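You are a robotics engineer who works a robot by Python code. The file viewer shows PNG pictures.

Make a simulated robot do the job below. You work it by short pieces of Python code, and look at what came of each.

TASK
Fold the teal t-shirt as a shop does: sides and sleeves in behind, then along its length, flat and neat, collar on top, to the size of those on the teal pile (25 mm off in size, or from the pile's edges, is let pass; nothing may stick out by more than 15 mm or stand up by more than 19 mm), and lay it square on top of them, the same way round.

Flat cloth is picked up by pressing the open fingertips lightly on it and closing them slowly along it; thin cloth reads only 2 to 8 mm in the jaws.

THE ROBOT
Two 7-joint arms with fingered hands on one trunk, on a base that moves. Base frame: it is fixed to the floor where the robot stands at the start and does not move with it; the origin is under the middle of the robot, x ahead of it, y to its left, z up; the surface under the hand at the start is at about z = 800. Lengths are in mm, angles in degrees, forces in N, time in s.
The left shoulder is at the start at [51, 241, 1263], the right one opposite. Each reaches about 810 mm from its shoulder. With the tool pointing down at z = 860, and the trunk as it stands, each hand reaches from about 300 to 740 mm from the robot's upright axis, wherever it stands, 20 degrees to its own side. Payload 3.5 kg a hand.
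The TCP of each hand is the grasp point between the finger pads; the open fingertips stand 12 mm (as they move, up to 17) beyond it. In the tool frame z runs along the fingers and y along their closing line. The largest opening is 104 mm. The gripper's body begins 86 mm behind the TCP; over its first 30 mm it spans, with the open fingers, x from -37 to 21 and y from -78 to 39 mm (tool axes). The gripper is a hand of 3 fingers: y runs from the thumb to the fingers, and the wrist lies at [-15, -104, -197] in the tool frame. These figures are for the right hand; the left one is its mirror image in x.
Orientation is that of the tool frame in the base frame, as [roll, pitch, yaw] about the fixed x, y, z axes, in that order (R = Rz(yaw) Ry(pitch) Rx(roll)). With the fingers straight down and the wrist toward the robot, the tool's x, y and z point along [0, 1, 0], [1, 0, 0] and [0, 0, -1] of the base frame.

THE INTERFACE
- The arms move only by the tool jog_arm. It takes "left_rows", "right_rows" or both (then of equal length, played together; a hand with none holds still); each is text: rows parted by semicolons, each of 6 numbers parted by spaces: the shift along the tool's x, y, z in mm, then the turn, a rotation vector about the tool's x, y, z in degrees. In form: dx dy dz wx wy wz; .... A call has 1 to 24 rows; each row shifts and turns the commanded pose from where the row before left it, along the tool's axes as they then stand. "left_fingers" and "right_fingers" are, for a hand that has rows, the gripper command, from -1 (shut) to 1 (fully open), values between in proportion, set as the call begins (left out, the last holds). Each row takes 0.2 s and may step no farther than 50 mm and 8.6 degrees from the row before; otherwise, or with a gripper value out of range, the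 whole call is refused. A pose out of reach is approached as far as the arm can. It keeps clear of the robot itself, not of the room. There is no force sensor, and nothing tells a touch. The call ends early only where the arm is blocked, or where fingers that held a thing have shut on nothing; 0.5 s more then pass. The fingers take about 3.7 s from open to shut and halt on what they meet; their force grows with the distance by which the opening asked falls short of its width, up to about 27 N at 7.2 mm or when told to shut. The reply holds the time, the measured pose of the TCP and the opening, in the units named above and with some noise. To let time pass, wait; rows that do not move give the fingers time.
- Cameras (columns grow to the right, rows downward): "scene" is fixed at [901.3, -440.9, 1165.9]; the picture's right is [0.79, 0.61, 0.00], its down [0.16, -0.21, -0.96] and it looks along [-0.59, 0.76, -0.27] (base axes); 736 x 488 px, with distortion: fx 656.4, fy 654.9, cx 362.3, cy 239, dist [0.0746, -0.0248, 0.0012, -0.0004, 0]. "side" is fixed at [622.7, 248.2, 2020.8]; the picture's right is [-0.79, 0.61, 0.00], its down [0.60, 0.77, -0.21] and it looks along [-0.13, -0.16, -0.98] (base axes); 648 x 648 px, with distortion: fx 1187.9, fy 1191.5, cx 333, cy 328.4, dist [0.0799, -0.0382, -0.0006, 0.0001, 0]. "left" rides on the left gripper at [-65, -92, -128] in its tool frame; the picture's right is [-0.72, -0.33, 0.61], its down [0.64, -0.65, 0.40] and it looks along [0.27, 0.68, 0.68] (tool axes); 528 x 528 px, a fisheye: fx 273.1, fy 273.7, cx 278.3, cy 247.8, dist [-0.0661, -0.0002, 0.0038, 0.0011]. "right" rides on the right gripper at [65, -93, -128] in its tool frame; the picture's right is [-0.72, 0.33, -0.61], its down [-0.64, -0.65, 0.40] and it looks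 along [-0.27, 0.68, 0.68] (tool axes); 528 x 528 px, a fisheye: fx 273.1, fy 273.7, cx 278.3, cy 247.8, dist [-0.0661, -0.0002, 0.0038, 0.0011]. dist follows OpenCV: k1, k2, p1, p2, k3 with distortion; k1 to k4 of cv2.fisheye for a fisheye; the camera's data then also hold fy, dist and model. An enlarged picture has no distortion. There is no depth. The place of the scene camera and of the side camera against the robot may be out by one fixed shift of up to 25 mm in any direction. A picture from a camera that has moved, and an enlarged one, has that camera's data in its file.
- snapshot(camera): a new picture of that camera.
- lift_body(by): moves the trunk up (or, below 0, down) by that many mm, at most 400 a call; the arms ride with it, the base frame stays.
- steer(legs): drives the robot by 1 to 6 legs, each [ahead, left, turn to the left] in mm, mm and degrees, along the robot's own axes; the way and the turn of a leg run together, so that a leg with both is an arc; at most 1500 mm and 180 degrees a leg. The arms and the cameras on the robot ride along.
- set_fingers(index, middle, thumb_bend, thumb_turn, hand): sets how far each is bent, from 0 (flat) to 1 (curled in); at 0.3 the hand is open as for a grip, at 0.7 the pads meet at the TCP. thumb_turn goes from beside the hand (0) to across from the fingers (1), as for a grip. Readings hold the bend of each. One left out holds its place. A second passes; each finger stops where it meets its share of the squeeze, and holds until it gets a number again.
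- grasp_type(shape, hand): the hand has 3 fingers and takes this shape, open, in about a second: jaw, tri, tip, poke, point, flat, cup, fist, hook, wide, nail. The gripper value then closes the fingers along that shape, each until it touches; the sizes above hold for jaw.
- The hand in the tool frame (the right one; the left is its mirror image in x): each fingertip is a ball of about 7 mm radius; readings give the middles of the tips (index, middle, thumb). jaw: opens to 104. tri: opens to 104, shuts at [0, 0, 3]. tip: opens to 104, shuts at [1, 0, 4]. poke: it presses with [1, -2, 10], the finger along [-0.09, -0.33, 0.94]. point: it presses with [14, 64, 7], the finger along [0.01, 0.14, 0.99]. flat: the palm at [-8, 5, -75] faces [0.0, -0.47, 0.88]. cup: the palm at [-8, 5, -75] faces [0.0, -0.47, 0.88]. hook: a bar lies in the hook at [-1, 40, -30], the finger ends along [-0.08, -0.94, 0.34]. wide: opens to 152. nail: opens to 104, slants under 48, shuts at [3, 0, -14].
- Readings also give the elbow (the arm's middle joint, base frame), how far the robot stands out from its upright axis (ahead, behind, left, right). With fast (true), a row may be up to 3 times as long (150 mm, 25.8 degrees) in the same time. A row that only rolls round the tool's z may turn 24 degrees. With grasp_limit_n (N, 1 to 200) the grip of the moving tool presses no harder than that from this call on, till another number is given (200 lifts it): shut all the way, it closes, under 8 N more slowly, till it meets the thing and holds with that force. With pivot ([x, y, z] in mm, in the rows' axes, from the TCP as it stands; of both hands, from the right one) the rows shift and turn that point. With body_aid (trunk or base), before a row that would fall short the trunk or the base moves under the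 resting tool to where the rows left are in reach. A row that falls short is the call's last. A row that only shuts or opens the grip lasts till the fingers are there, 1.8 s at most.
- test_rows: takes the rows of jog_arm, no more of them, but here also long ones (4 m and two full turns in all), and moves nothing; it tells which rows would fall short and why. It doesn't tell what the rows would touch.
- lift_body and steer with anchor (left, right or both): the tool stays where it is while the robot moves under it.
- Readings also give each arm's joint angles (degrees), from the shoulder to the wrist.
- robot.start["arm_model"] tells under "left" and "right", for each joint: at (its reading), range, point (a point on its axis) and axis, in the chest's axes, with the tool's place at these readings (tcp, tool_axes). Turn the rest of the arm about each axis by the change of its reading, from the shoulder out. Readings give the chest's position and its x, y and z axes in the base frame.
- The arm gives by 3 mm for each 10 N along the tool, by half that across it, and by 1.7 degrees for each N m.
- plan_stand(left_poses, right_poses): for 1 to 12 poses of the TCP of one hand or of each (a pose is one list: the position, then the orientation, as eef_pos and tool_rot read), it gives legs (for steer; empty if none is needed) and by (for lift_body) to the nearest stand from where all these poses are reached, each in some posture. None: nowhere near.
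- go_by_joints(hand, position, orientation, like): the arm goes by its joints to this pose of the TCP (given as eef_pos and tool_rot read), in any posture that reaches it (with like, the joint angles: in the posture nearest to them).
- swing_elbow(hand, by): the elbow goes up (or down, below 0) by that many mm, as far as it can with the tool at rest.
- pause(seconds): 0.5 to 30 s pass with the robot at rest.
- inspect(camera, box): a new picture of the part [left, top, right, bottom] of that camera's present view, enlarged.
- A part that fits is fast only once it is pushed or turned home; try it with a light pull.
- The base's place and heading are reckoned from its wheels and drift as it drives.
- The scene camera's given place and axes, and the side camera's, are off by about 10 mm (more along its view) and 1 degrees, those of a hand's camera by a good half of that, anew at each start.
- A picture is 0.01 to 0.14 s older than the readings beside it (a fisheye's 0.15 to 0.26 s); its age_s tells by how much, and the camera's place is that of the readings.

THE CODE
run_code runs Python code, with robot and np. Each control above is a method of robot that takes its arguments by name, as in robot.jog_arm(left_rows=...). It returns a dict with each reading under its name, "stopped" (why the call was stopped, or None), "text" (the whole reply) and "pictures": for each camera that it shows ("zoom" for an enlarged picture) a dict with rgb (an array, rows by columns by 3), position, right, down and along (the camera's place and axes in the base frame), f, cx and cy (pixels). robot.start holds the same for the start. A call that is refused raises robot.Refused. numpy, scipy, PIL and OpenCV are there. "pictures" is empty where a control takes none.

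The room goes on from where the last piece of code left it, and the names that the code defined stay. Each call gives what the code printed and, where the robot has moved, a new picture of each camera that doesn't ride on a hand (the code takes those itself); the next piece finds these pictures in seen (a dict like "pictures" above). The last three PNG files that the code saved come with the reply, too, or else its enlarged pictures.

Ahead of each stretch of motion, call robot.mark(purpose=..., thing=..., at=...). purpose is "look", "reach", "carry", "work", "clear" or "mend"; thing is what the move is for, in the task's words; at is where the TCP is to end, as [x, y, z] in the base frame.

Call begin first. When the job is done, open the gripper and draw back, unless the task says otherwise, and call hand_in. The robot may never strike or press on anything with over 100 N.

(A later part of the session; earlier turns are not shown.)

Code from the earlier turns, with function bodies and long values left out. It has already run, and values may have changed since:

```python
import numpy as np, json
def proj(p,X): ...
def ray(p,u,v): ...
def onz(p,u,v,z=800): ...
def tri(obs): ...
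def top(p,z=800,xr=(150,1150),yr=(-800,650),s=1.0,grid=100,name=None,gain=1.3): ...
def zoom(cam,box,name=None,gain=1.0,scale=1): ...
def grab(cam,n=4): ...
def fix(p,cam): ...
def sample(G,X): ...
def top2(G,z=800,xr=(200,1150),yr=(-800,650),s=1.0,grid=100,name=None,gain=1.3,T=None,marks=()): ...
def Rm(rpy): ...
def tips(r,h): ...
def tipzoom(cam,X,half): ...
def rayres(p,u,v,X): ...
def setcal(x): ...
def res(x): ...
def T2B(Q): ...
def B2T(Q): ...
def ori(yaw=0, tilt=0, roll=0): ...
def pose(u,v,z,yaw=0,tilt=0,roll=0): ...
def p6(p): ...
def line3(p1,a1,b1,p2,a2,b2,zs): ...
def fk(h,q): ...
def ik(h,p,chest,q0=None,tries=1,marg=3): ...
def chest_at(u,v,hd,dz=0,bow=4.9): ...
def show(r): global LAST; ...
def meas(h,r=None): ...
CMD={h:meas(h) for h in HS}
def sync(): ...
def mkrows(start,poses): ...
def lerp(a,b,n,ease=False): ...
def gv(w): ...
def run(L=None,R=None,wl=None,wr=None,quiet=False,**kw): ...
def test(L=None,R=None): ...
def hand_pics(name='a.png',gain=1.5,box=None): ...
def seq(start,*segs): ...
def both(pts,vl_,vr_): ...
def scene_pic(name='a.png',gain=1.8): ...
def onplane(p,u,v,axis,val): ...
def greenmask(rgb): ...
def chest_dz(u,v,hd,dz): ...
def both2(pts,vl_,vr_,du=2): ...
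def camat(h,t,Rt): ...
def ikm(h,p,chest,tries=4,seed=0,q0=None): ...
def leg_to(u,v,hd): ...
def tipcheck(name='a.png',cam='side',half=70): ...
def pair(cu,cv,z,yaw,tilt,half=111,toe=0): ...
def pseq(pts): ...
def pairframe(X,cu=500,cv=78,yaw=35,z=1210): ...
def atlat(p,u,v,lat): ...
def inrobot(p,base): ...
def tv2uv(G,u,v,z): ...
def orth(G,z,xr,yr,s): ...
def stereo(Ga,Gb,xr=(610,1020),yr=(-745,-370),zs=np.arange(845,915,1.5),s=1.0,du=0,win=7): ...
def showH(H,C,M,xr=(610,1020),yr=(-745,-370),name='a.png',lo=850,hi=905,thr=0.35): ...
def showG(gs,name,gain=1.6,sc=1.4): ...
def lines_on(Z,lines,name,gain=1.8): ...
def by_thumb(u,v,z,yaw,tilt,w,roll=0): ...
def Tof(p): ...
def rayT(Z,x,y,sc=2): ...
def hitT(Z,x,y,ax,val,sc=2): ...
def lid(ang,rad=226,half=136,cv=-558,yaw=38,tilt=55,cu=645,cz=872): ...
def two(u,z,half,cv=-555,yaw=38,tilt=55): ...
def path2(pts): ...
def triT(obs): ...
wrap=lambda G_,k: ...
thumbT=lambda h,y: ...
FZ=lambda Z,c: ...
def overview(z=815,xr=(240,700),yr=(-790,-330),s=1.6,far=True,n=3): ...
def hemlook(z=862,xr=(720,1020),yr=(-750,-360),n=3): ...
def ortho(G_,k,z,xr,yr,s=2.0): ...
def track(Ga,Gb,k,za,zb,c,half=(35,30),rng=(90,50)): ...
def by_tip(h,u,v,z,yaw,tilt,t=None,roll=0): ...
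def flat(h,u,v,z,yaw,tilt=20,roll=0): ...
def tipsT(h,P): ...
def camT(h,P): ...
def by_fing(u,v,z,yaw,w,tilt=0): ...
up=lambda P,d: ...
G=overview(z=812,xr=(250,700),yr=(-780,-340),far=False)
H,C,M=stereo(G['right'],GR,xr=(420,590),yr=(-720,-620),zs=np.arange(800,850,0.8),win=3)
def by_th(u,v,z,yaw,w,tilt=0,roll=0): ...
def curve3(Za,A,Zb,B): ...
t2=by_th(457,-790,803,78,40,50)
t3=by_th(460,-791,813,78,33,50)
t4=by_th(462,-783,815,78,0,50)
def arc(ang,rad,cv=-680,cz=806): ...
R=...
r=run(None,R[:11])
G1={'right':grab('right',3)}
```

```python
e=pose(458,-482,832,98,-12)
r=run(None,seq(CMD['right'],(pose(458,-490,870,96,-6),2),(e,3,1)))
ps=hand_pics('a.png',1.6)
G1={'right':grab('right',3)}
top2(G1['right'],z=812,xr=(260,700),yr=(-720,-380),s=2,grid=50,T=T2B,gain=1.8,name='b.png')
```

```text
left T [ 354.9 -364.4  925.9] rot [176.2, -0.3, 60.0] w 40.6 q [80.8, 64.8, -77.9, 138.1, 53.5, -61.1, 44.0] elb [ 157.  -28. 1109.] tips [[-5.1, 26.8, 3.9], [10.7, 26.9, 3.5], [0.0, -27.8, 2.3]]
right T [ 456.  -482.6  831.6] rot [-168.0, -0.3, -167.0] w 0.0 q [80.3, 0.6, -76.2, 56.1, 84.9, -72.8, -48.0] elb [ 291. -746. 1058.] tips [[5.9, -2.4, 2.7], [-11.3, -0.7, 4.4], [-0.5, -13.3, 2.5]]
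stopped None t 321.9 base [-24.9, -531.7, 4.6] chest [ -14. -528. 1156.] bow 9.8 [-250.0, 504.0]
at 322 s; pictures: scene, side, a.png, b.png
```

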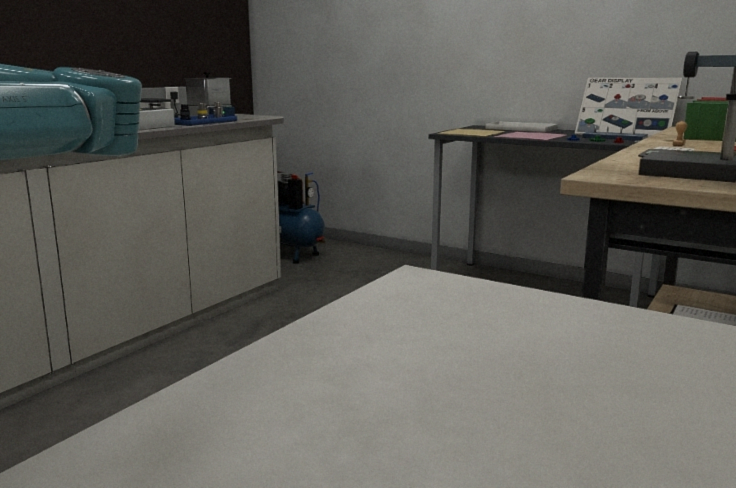

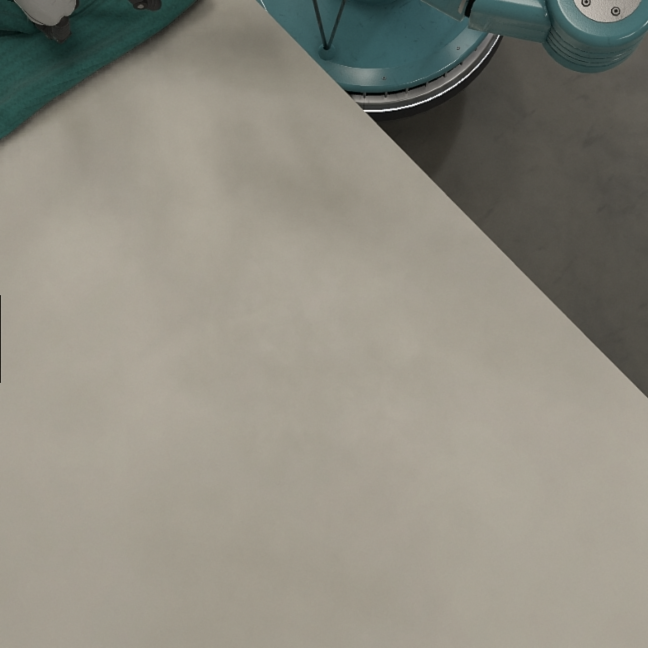

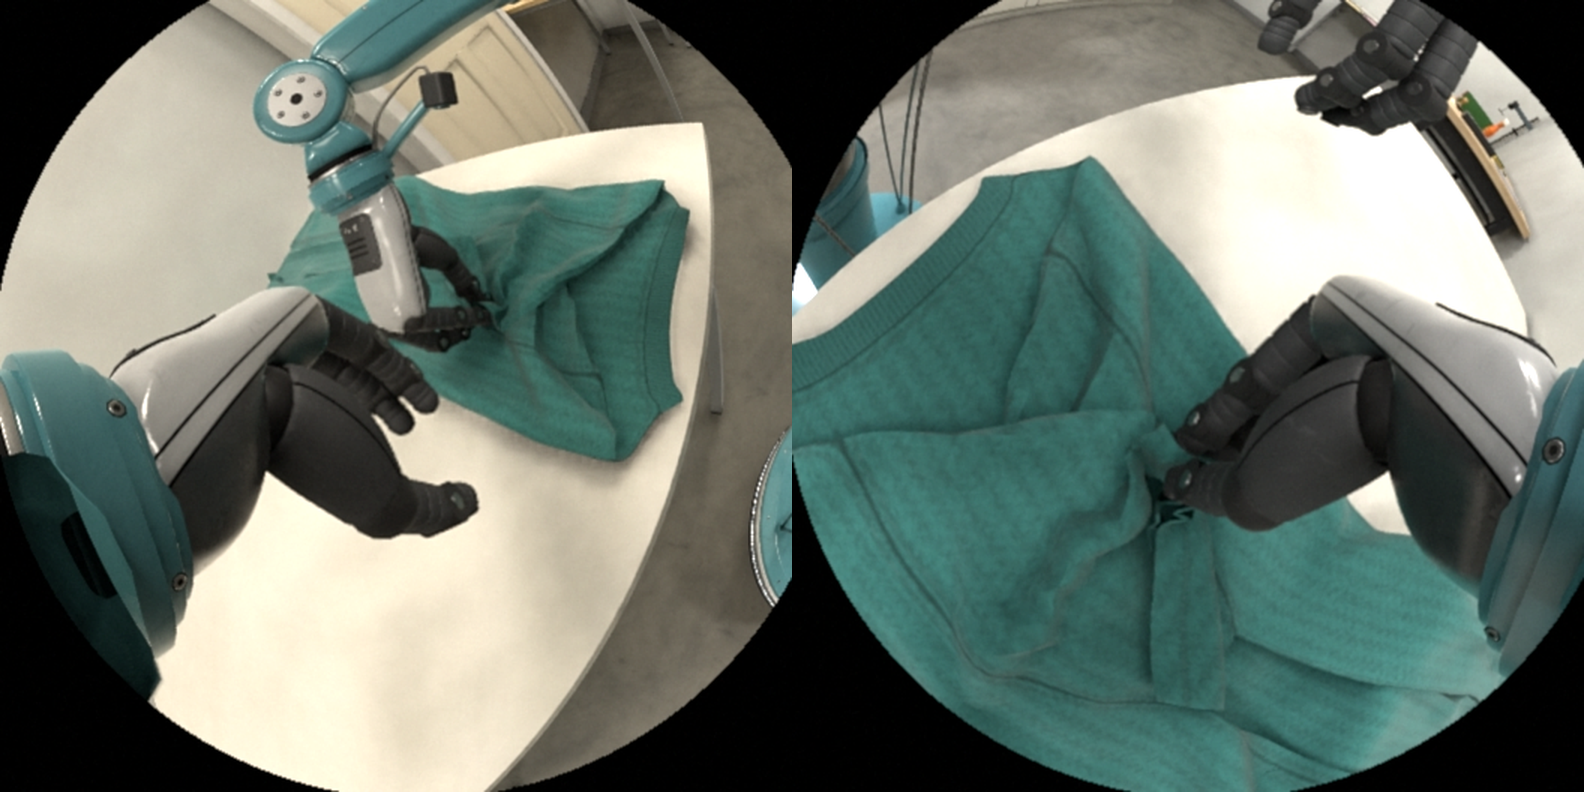

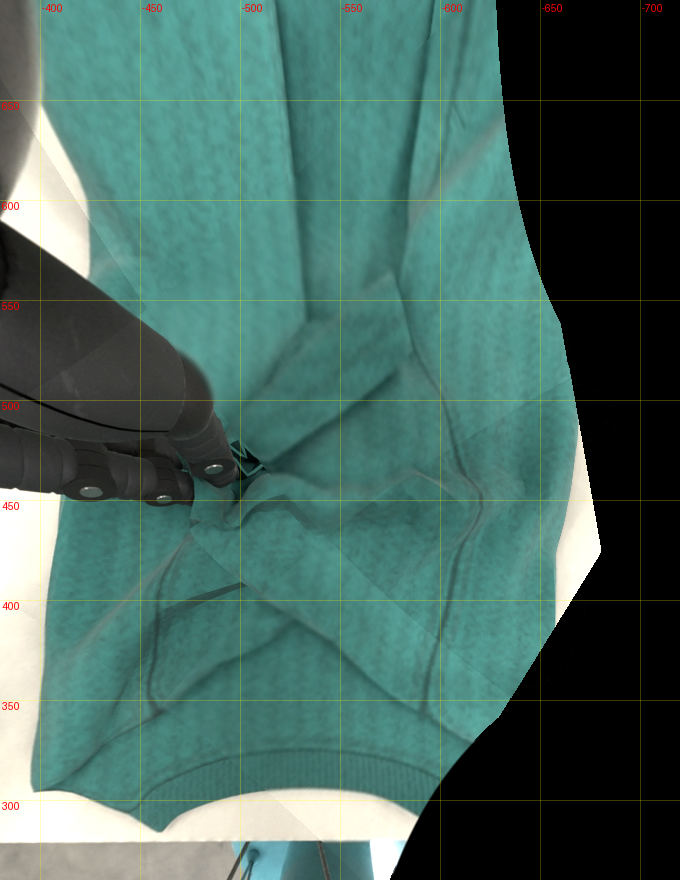

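```python
e=pose(456,-456,826,100,-12)
r=run(None,seq(CMD['right'],(e,2,1)),quiet=True)
r=run(None,seq(e,(e,1)),wr=24,quiet=True)
robot.mark(purpose='mend',thing='teal t-shirt (let go of the sleeve, on to the shoulders)',at=[float(x) for x in pose(400,-690,935)[0]])
R=seq(e,(pose(456,-452,870,98,-6),2),(pose(400,-690,935,12,0),11,1))
L=seq(CMD['left'],(CMD['left'],6),(pose(385,-400,935,-14,0),7,1))
r=run(L,R,wr=40)
G=overview(z=812,xr=(250,700),yr=(-760,-340),far=False)
H,C,M=stereo(G['left'],G['right'],xr=(300,640),yr=(-710,-380),zs=np.arange(798,870,1.0),win=4)
showH(H,C,M,xr=(300,640),yr=(-710,-380),name='c.png',lo=800,hi=850)
```

```text
Traceback (most recent call last):
  File "code190", line 7, in <module>
    r=run(L,R,wr=40)
  File "code13", line 29, in run
    r=robot.jog_arm(**a,**kw)
Refused: row 6 steps farther than a row can; nothing moved
at 324 s; pictures: scene, side
```

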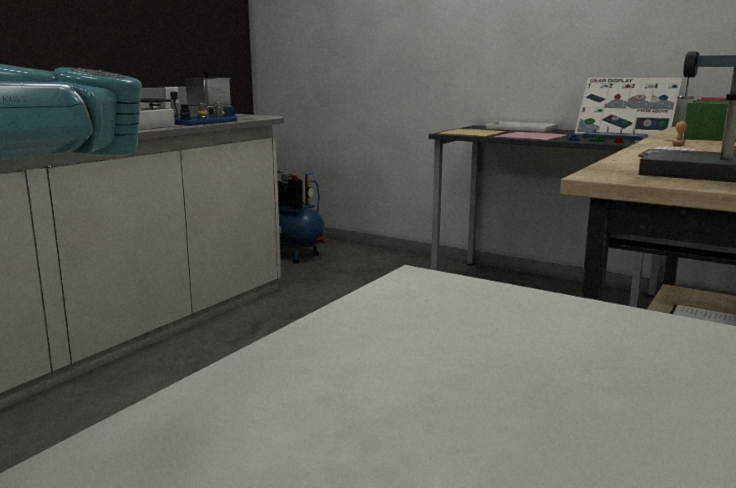

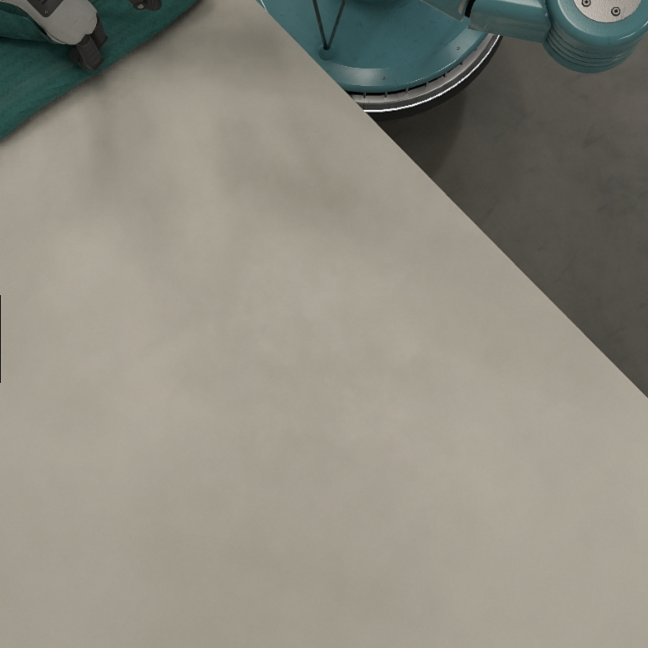

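```python
R=seq(e,(pose(456,-454,870,98,-6),2),(pose(400,-690,935,12,0),11))
L=seq(CMD['left'],(CMD['left'],6),(pose(385,-400,935,-14,0),7,1))
r=run(L,R,wr=40)
G=overview(z=812,xr=(250,700),yr=(-760,-340),far=False)
H,C,M=stereo(G['left'],G['right'],xr=(300,640),yr=(-710,-380),zs=np.arange(798,870,1.0),win=4)
showH(H,C,M,xr=(300,640),yr=(-710,-380),name='c.png',lo=800,hi=850)
```

```text
left T [ 385.1 -398.9  935.3] rot [-179.8, -0.2, 80.9] w 40.6 q [85.0, 47.1, -78.2, 131.9, 48.7, -84.1, 69.0] elb [ 230.  -88. 1101.] tips [[-5.1, 26.8, 3.9], [10.7, 26.9, 3.5], [0.0, -27.8, 2.3]]
right T [ 398.8 -689.9  934.7] rot [-179.9, -0.1, 107.5] w 39.4 q [86.1, 51.8, -79.0, 129.6, 50.3, -79.1, 65.5] elb [ 206. -990. 1109.] tips [[5.9, 27.0, 3.3], [-11.0, 26.1, 4.4], [-0.5, -28.1, 2.6]]
stopped None t 327.3 base [-24.9, -531.7, 4.6] chest [ -14. -528. 1156.] bow 9.8 [-250.0, 504.0]
at 327 s; pictures: scene, side, b.png, a.png, c.png
```

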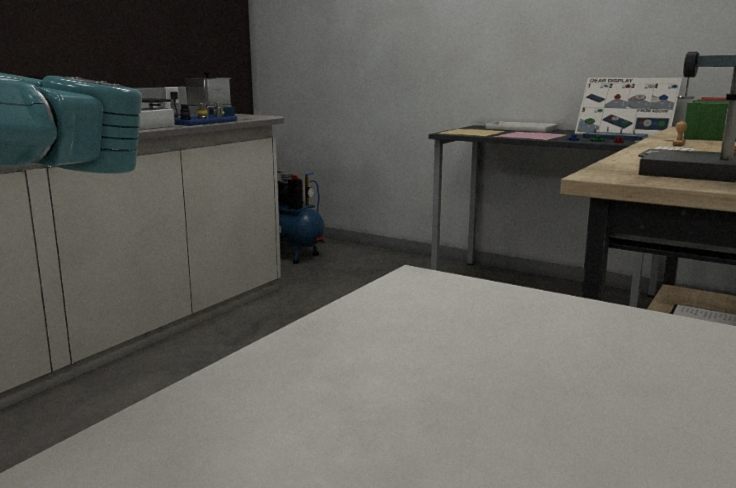

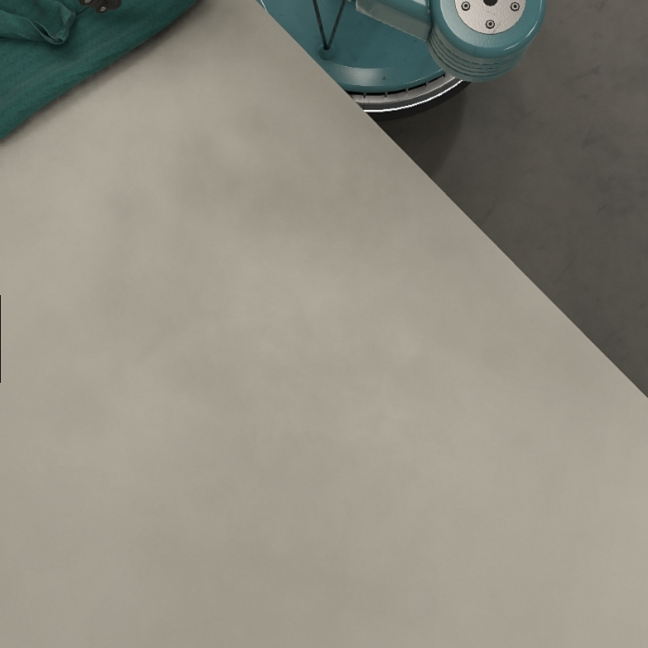

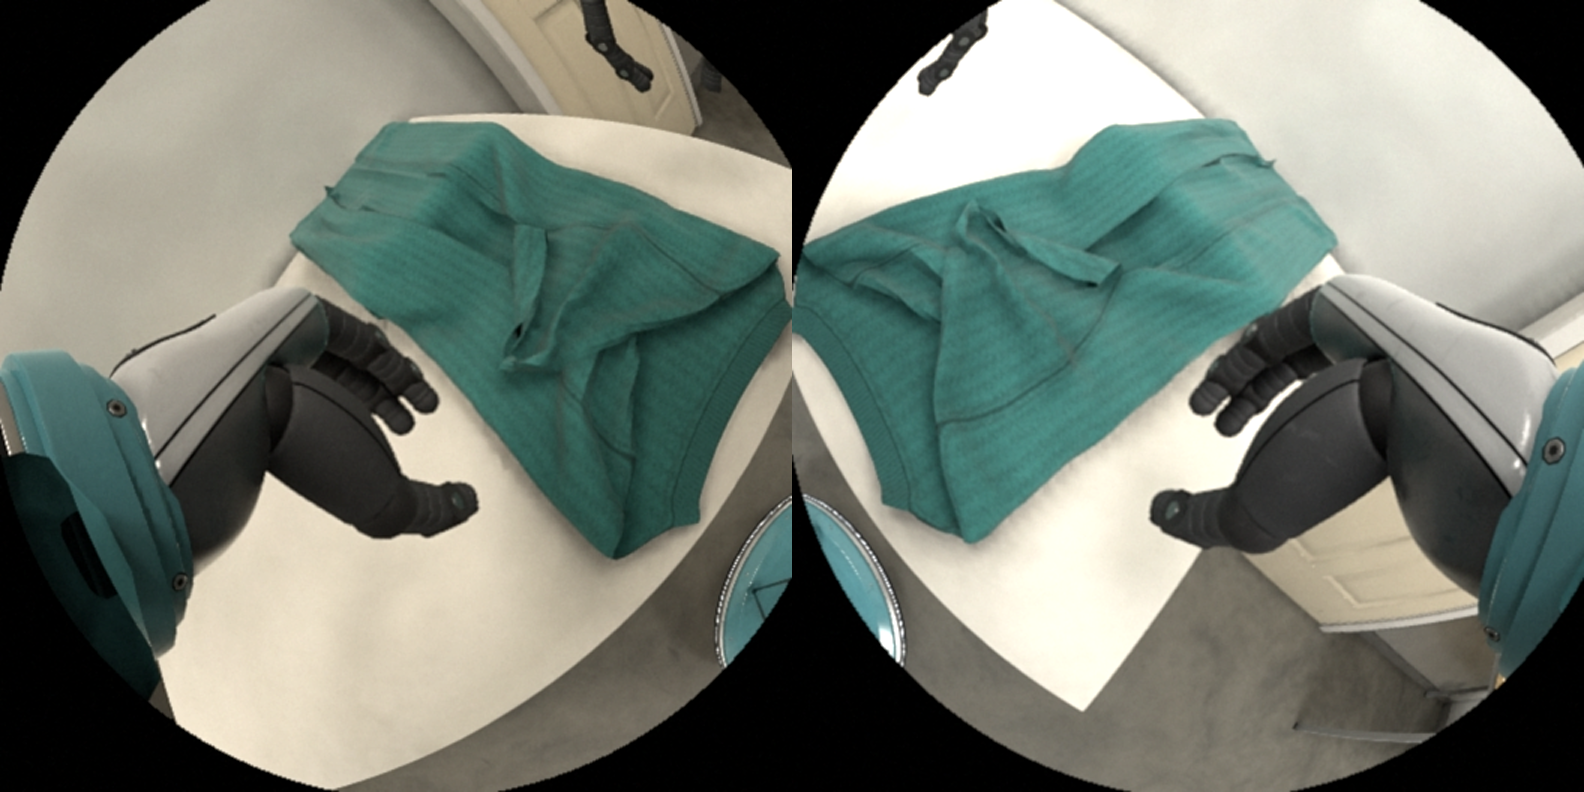

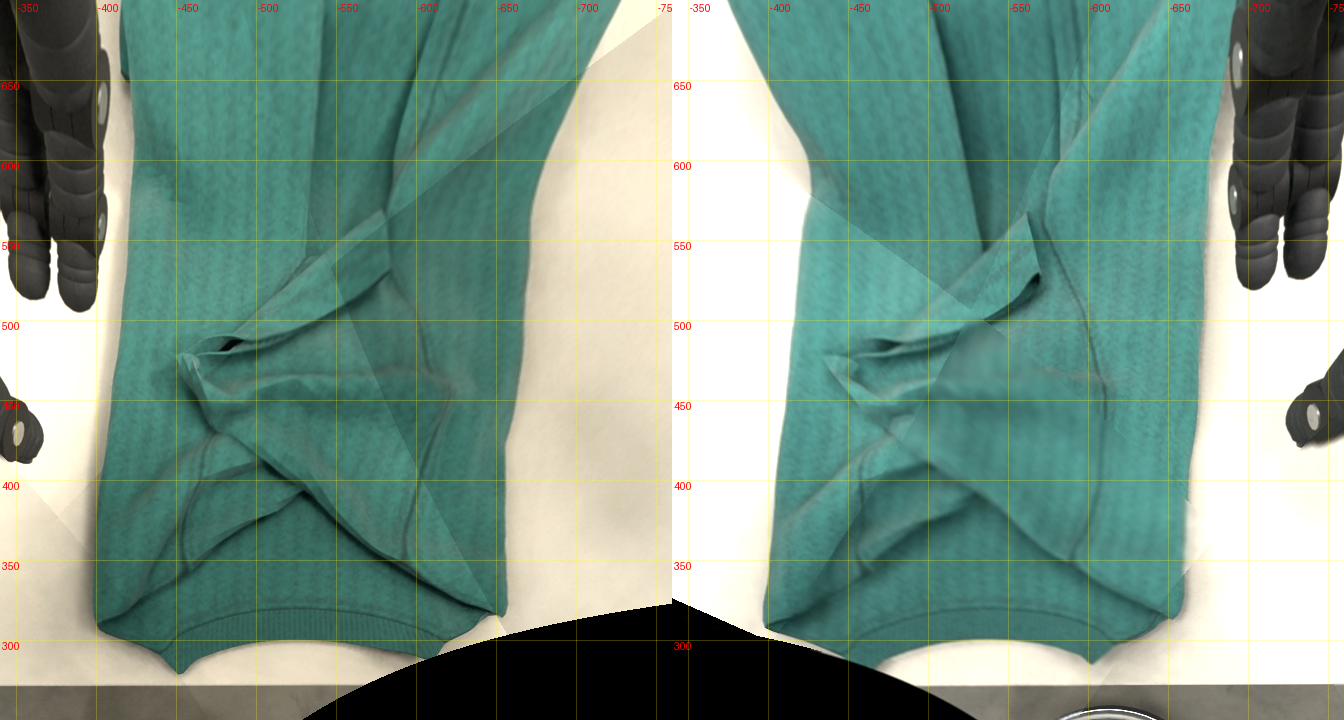

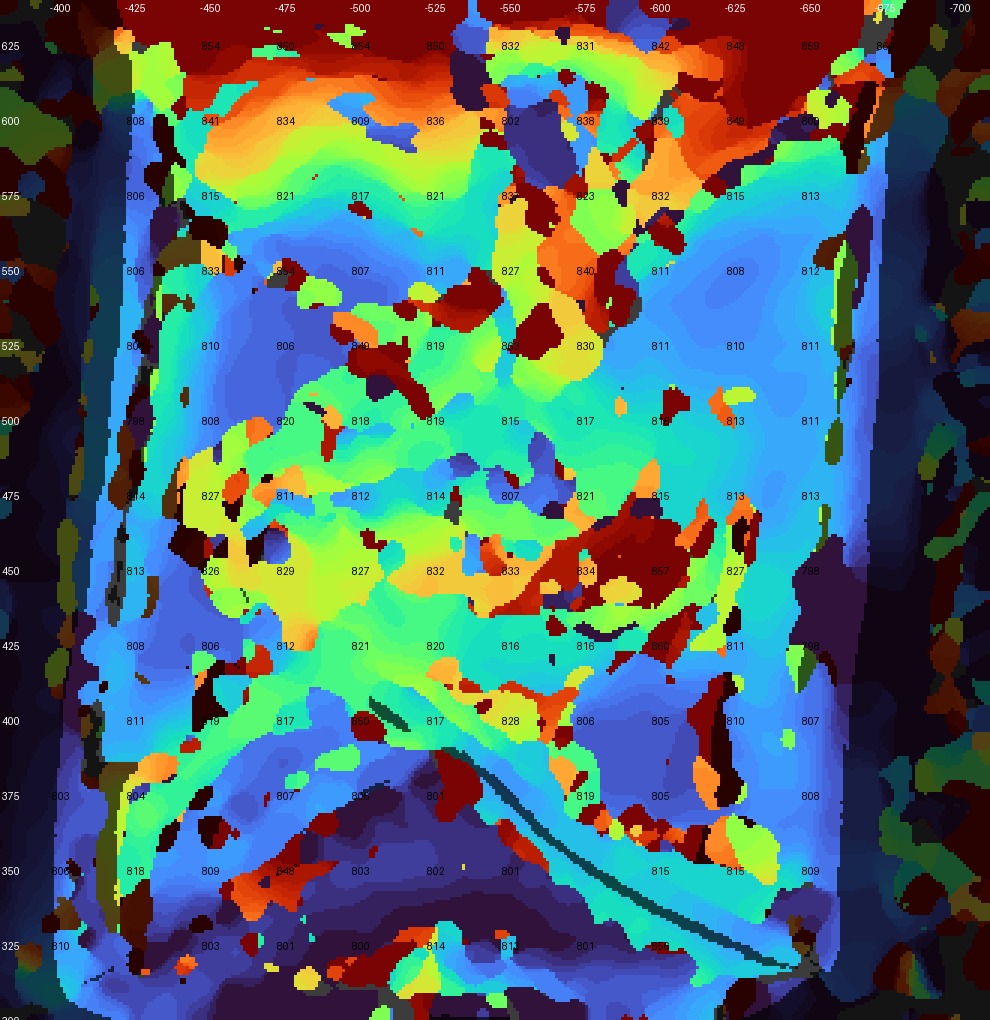

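```python
ZL=zoom('left',[310,135,440,265],'a.png',1.9,2)
ZR=zoom('right',[90,120,230,260],'b.png',1.7,2)
```

```text
at 327 s; pictures: a.png, b.png
```

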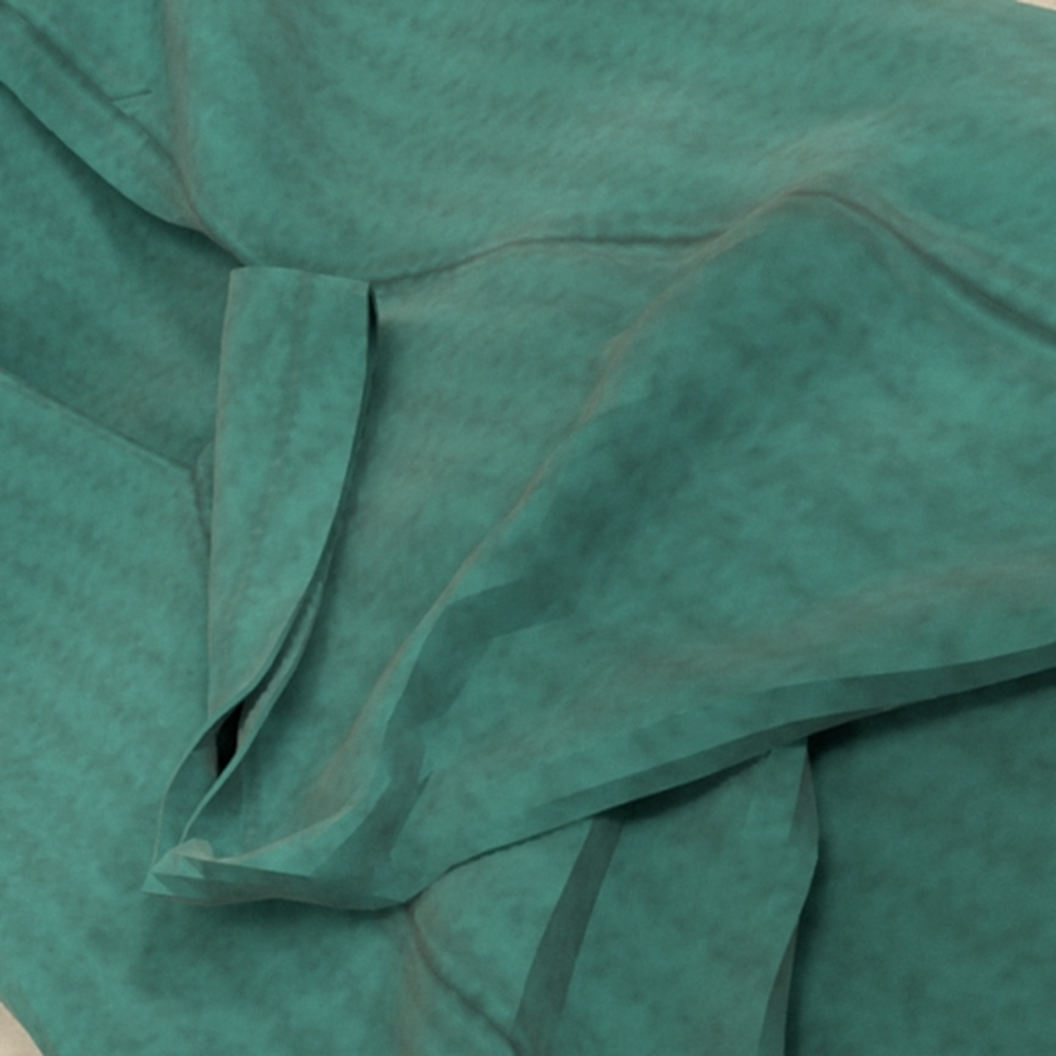

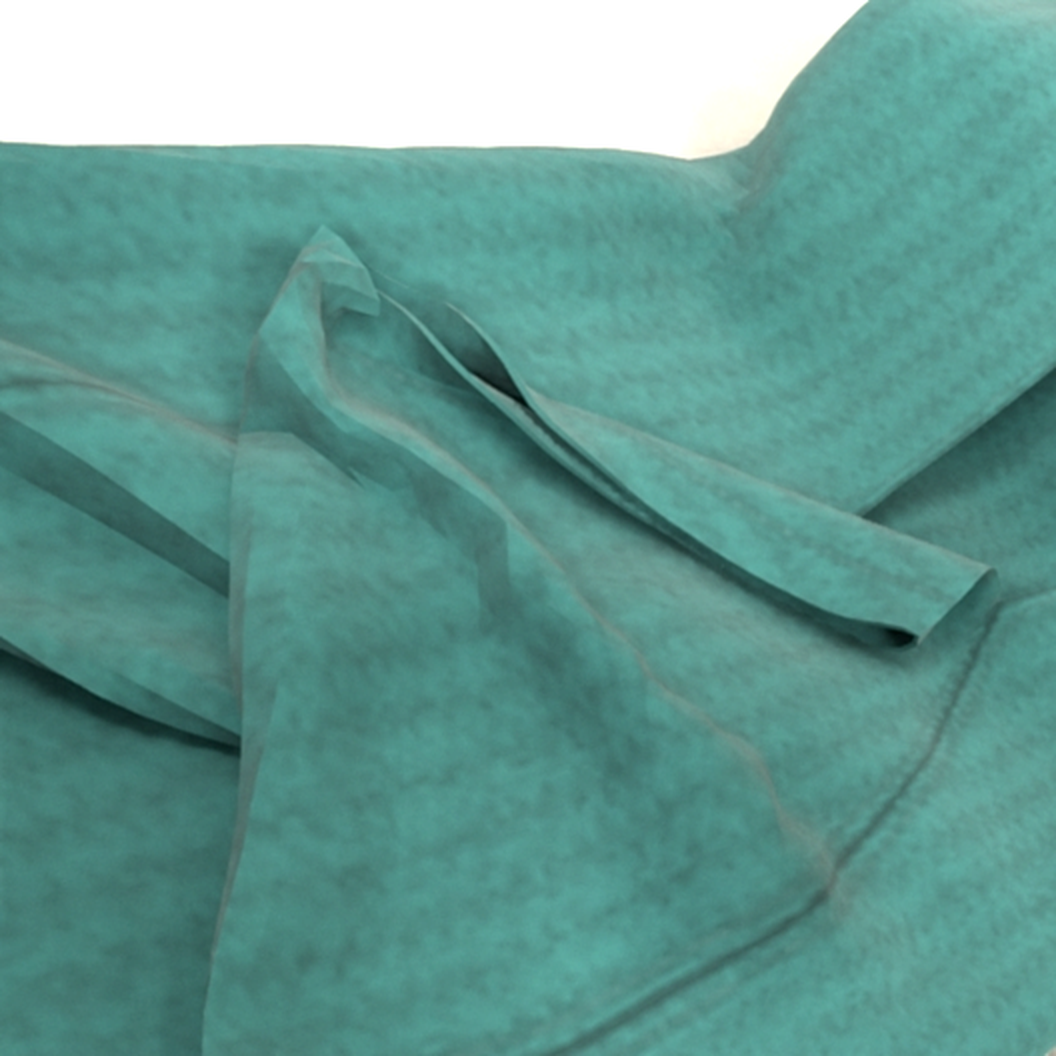

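```python
for n,a,b in [('low corner',(370,288),(917,640)),('fold end',(232,268),(995,570)),('cross',(255,690),(528,402)),('corner',(143,890),(322,226)),('ridge seam',(795,190),(830,890)),('ridge mid',(445,605),(508,517))]:
    print(n,triT([(ZL,*a,2),(ZR,*b,2)]))
s0=by_th(420,-582,816.5,22,46,1); s1=by_th(420,-582,816.5,22,66,1.5); s2=by_th(420,-582,816.5,22,92,4); s3=by_th(470,-560,835,26,92,-1)
for P,w in [(s0,46),(s1,66),(s2,92),(s3,92)]: print(Tof(P),np.round(B2T(P[0]+P[1]@np.array([0,w/2+7.5,3.7]))))
test(None,seq(CMD['right'],(up(s0,40),4),(s0,3),(s1,4),(s2,5),(s3,3)))
```

```text
low corner (array([ 516., -572.,  823.]), [1.2, 1.2])
fold end (array([ 548., -566.,  827.]), [0.8, 0.8])
cross (array([ 473., -492.,  826.]), [1.3, 1.3])
corner (array([ 459., -451.,  832.]), [1.7, 1.7])
ridge seam (array([ 454., -610.,  820.]), [1.6, 1.6])
ridge mid (array([ 447., -518.,  832.]), [1.7, 1.7])
[ 448.2 -570.6  820. ] [ 477. -559.  817.]
[ 457.5 -566.9  820.6] [ 495. -552.  818.]
[ 469.3 -562.1  823.2] [ 519. -542.  823.]
[ 518.1 -536.5  837.1] [ 566. -513.  832.]
every row is in reach
right fingertips at the last pose, as now bent (base frame): [[583.0, -468.0, 832.0], [592.0, -483.0, 832.0], [539.0, -502.0, 834.0]]
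at 327 s; pictures: scene, side
```

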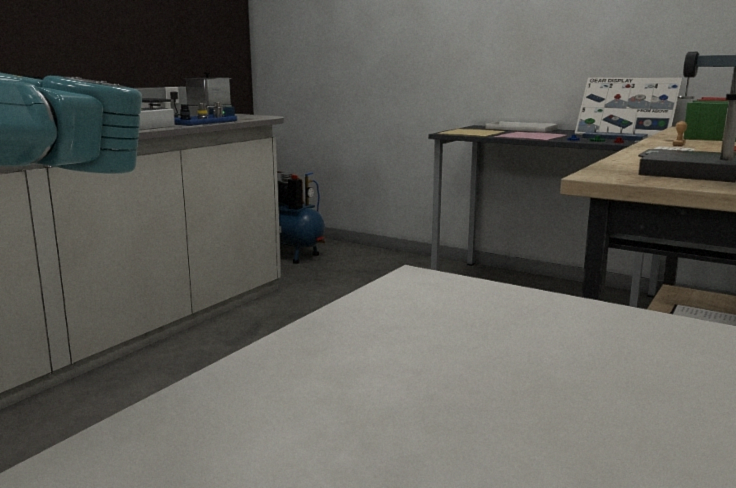

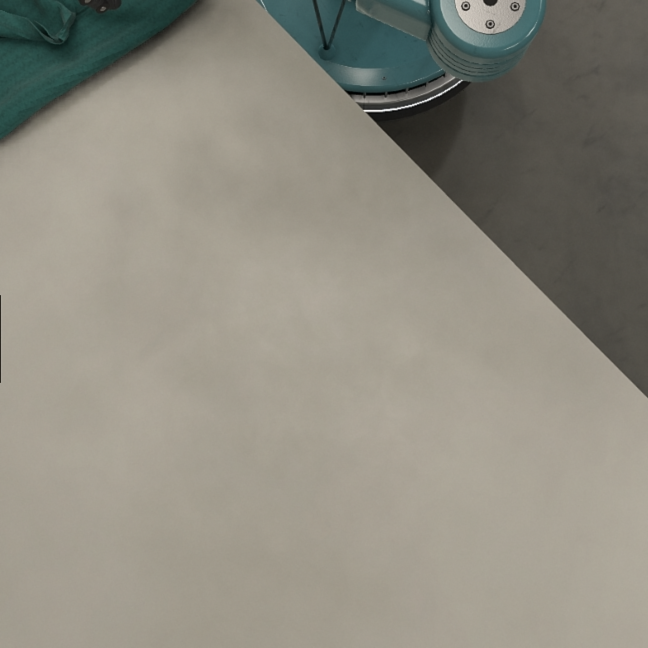

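```python
s0=by_th(420,-562,816,18,42,1); s1=by_th(420,-562,816,18,68,1)
robot.mark(purpose='mend',thing='teal t-shirt (spread the right sleeve flat)',at=[float(x) for x in s1[0]])
R=seq(CMD['right'],(up(s0,45),5,1),(s0,3,1))
L=seq(CMD['left'],(pose(375,-385,925,-30,0),8,1))
r=run(L,R,quiet=True)
r=run(None,seq(s0,(s1,5),(s1,1)),wr=70)
print(tipsT('right',meas('right')))
ps=hand_pics('a.png',1.6)
```

```text
left T [ 375.1 -384.6  925.7] rot [-179.8, -0.1, 65.0] w 40.6 q [83.2, 55.4, -78.0, 132.2, 54.5, -69.7, 49.6] elb [ 198.  -57. 1103.] tips [[-5.1, 26.8, 3.9], [10.7, 26.9, 3.5], [0.0, -27.8, 2.3]]
right T [ 457.9 -548.7  819.6] rot [179.2, -0.2, 113.2] w 49.9 q [77.7, 22.6, -88.9, 99.3, 34.4, -68.0, 66.8] elb [ 272. -860. 1045.] tips [[5.8, 29.6, 4.1], [-10.9, 36.9, 3.6], [0.1, -29.9, 3.4]]
stopped None t 331.0 base [-24.9, -531.7, 4.6] chest [ -14. -528. 1157.] bow 9.8 [-250.0, 504.0]
[[ 484. -534.  816.]
 [ 496. -548.  816.]
 [ 430. -558.  816.]]
at 331 s; pictures: scene, side, a.png
```

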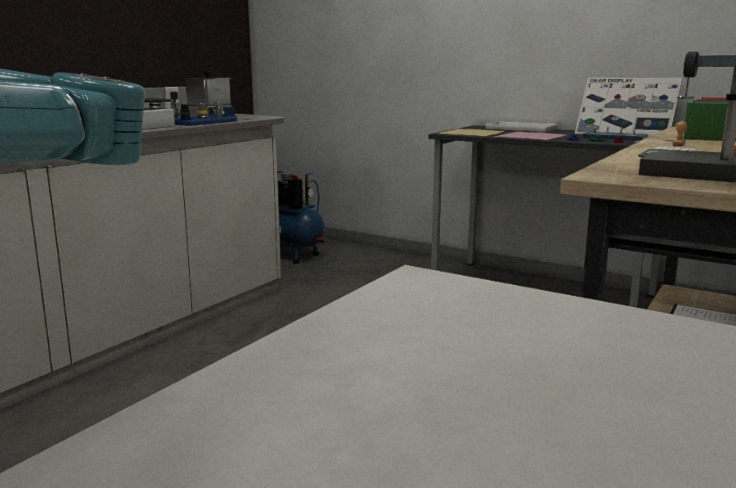

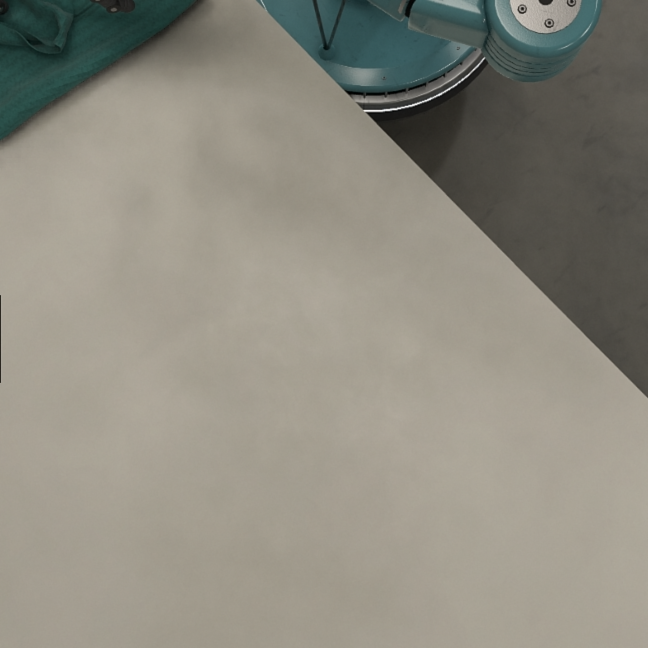

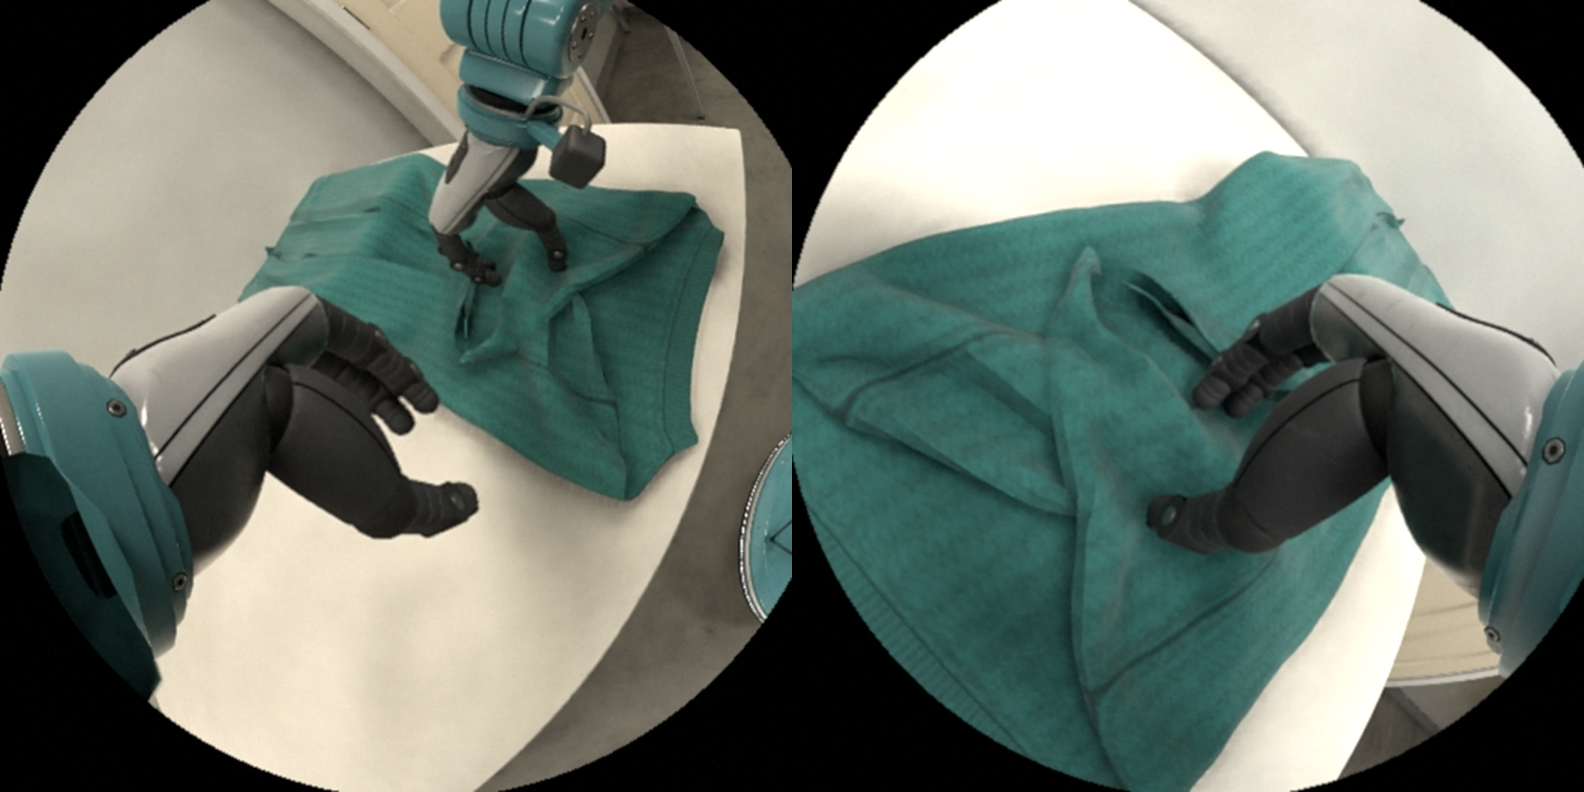

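```python
s1=by_th(421,-561,818,18,68,1)
r=run(None,seq(CMD['right'],(s1,2),(s1,2)),wr=72)
print(tipsT('right',meas('right')))
ps=hand_pics('a.png',1.6)
```

```text
left T [ 375.1 -384.5  925.7] rot [-179.8, -0.1, 65.0] w 40.6 q [83.2, 55.4, -78.0, 132.2, 54.5, -69.7, 49.6] elb [ 198.  -57. 1103.] tips [[-5.1, 26.8, 3.9], [10.7, 26.9, 3.5], [0.0, -27.8, 2.3]]
right T [ 459.  -548.3  821.2] rot [179.2, -0.2, 113.2] w 72.5 q [77.9, 22.5, -88.8, 99.1, 34.6, -68.1, 66.6] elb [ 272. -860. 1046.] tips [[6.4, 43.6, 3.9], [-10.6, 43.2, 3.4], [-0.4, -44.1, 4.1]]
stopped None t 332.4 base [-24.9, -531.7, 4.6] chest [ -14. -528. 1157.] bow 9.8 [-250.0, 504.0]
[[ 498. -529.  818.]
 [ 503. -545.  818.]
 [ 417. -562.  816.]]
at 332 s; pictures: scene, side, a.png
```

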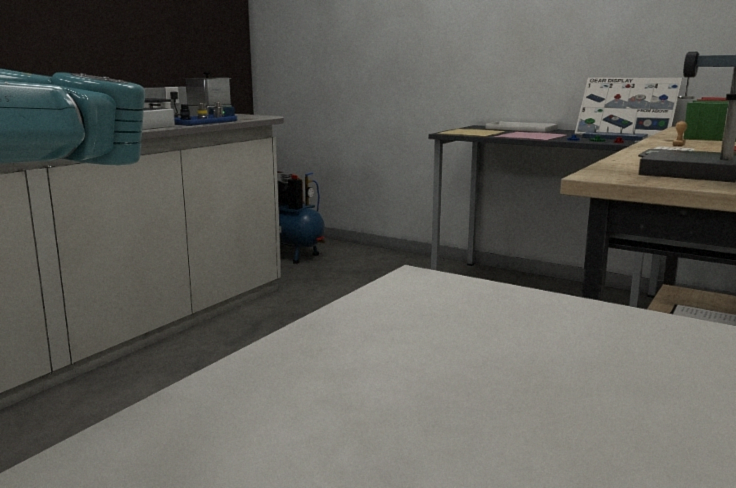

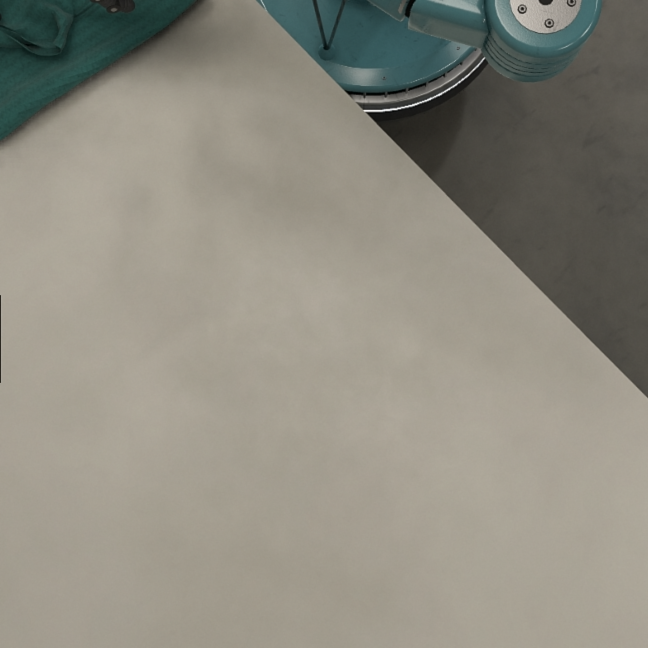

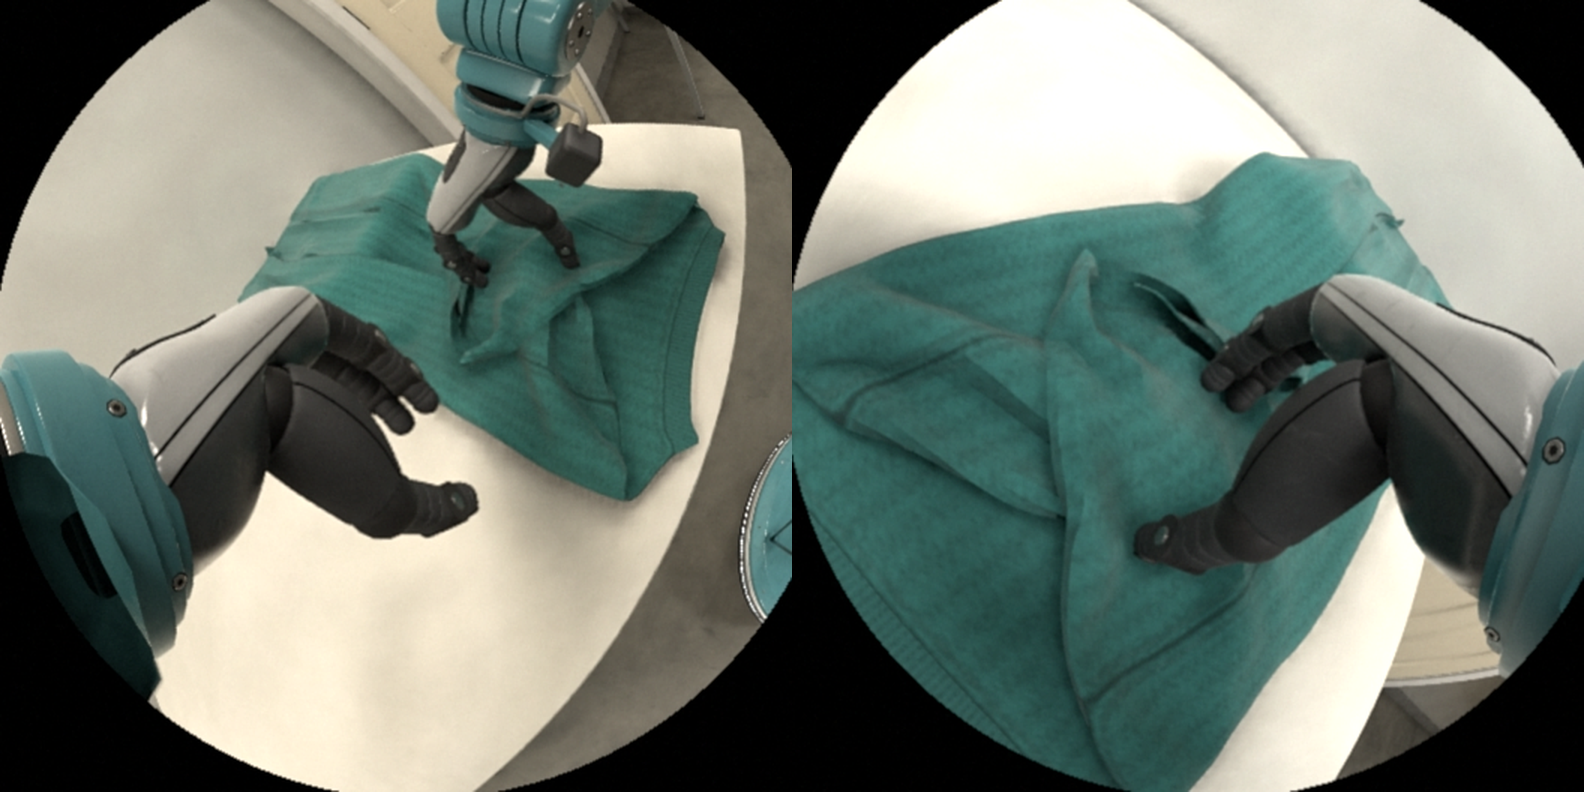

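```python
w=72
R=seq(CMD['right'],(by_th(424,-556,848,22,w,8),2),(by_th(452,-484,846,38,w,22),4),(by_th(454,-480,822,40,w,24),2),(by_th(476,-463,820,40,w,24),2),(by_th(494,-448,817,40,w,24),2),(by_th(492,-450,850,38,w,22),2))
L=seq(CMD['left'],(pose(340,-345,915,-30,0),4,1)); L=L+[L[-1]]*(len(R)-4)
print(camT('right',R[-3]),camT('left',L[-1]))
test(L,R)
```

```text
[ 377. -461.  917.] [ 228. -355. 1043.]
every row is in reach
left fingertips at the last pose, as now bent (base frame): [[392.0, -329.0, 912.0], [399.0, -313.0, 912.0], [345.0, -300.0, 913.0]]
right fingertips at the last pose, as now bent (base frame): [[583.0, -344.0, 881.0], [595.0, -356.0, 881.0], [528.0, -404.0, 850.0]]
at 332 s; pictures: scene, side
```

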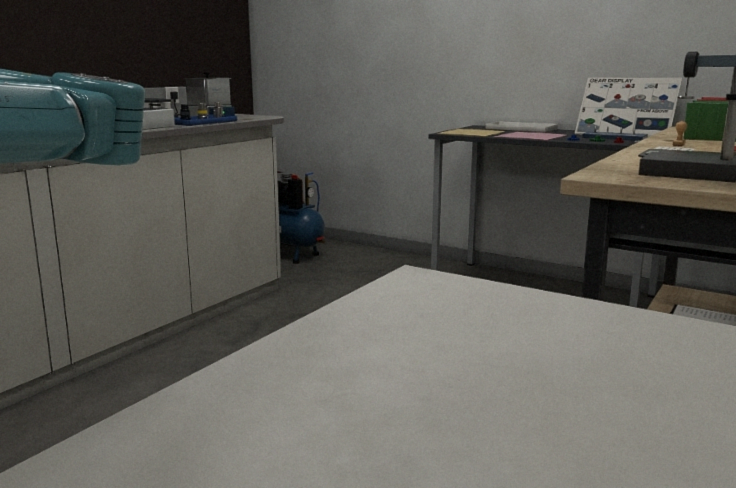

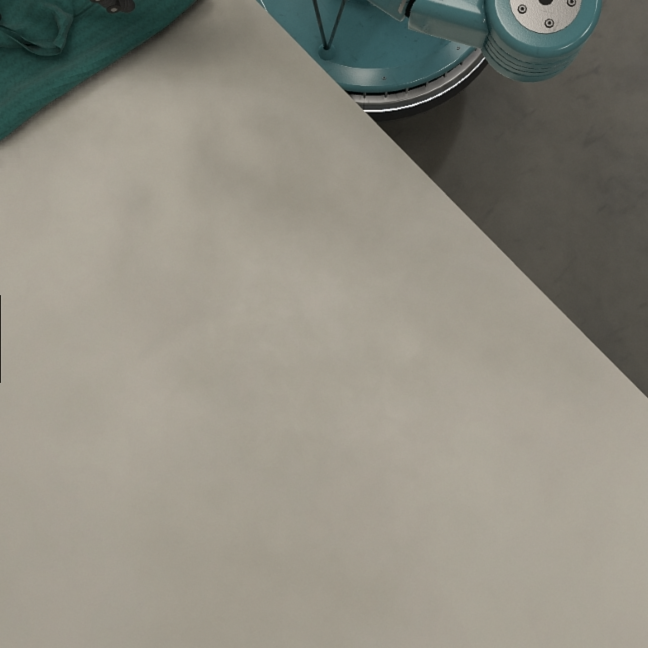

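```python
r=run(L,R,quiet=True)
robot.mark(purpose='reach',thing='teal t-shirt (both shoulders)',at=[float(x) for x in pose(325,-640,812)[0]])
R=seq(CMD['right'],(pose(375,-672,915,12,0),9,1)); L=seq(CMD['left'],(CMD['left'],4),(pose(365,-392,915,-14,0),5,1))
r=run(L,R,wl=36,wr=36)
G=overview(z=812,xr=(250,700),yr=(-760,-340),far=False)
H,C,M=stereo(G['left'],G['right'],xr=(280,620),yr=(-700,-380),zs=np.arange(798,860,1.0),win=4)
showH(H,C,M,xr=(280,620),yr=(-700,-380),name='c.png',lo=800,hi=850)
```

```text
left T [ 365.2 -391.3  915.5] rot [-179.8, 0.1, 81.1] w 34.3 q [81.8, 49.8, -79.7, 136.2, 44.6, -83.5, 71.4] elb [ 217.  -77. 1090.] tips [[-6.3, 25.1, 4.5], [11.2, 25.0, 4.0], [0.8, -25.9, 2.3]]
right T [ 373.8 -671.5  915.1] rot [-179.9, -0.1, 107.2] w 36.0 q [86.9, 49.7, -85.1, 134.0, 45.4, -80.6, 73.6] elb [ 214. -981. 1106.] tips [[6.8, 25.2, 4.4], [-10.8, 25.1, 3.9], [-0.6, -26.0, 2.6]]
stopped None t 337.9 base [-24.9, -531.7, 4.6] chest [ -14. -528. 1156.] bow 9.9 [-250.0, 504.0]
at 338 s; pictures: scene, side, b.png, a.png, c.png
```

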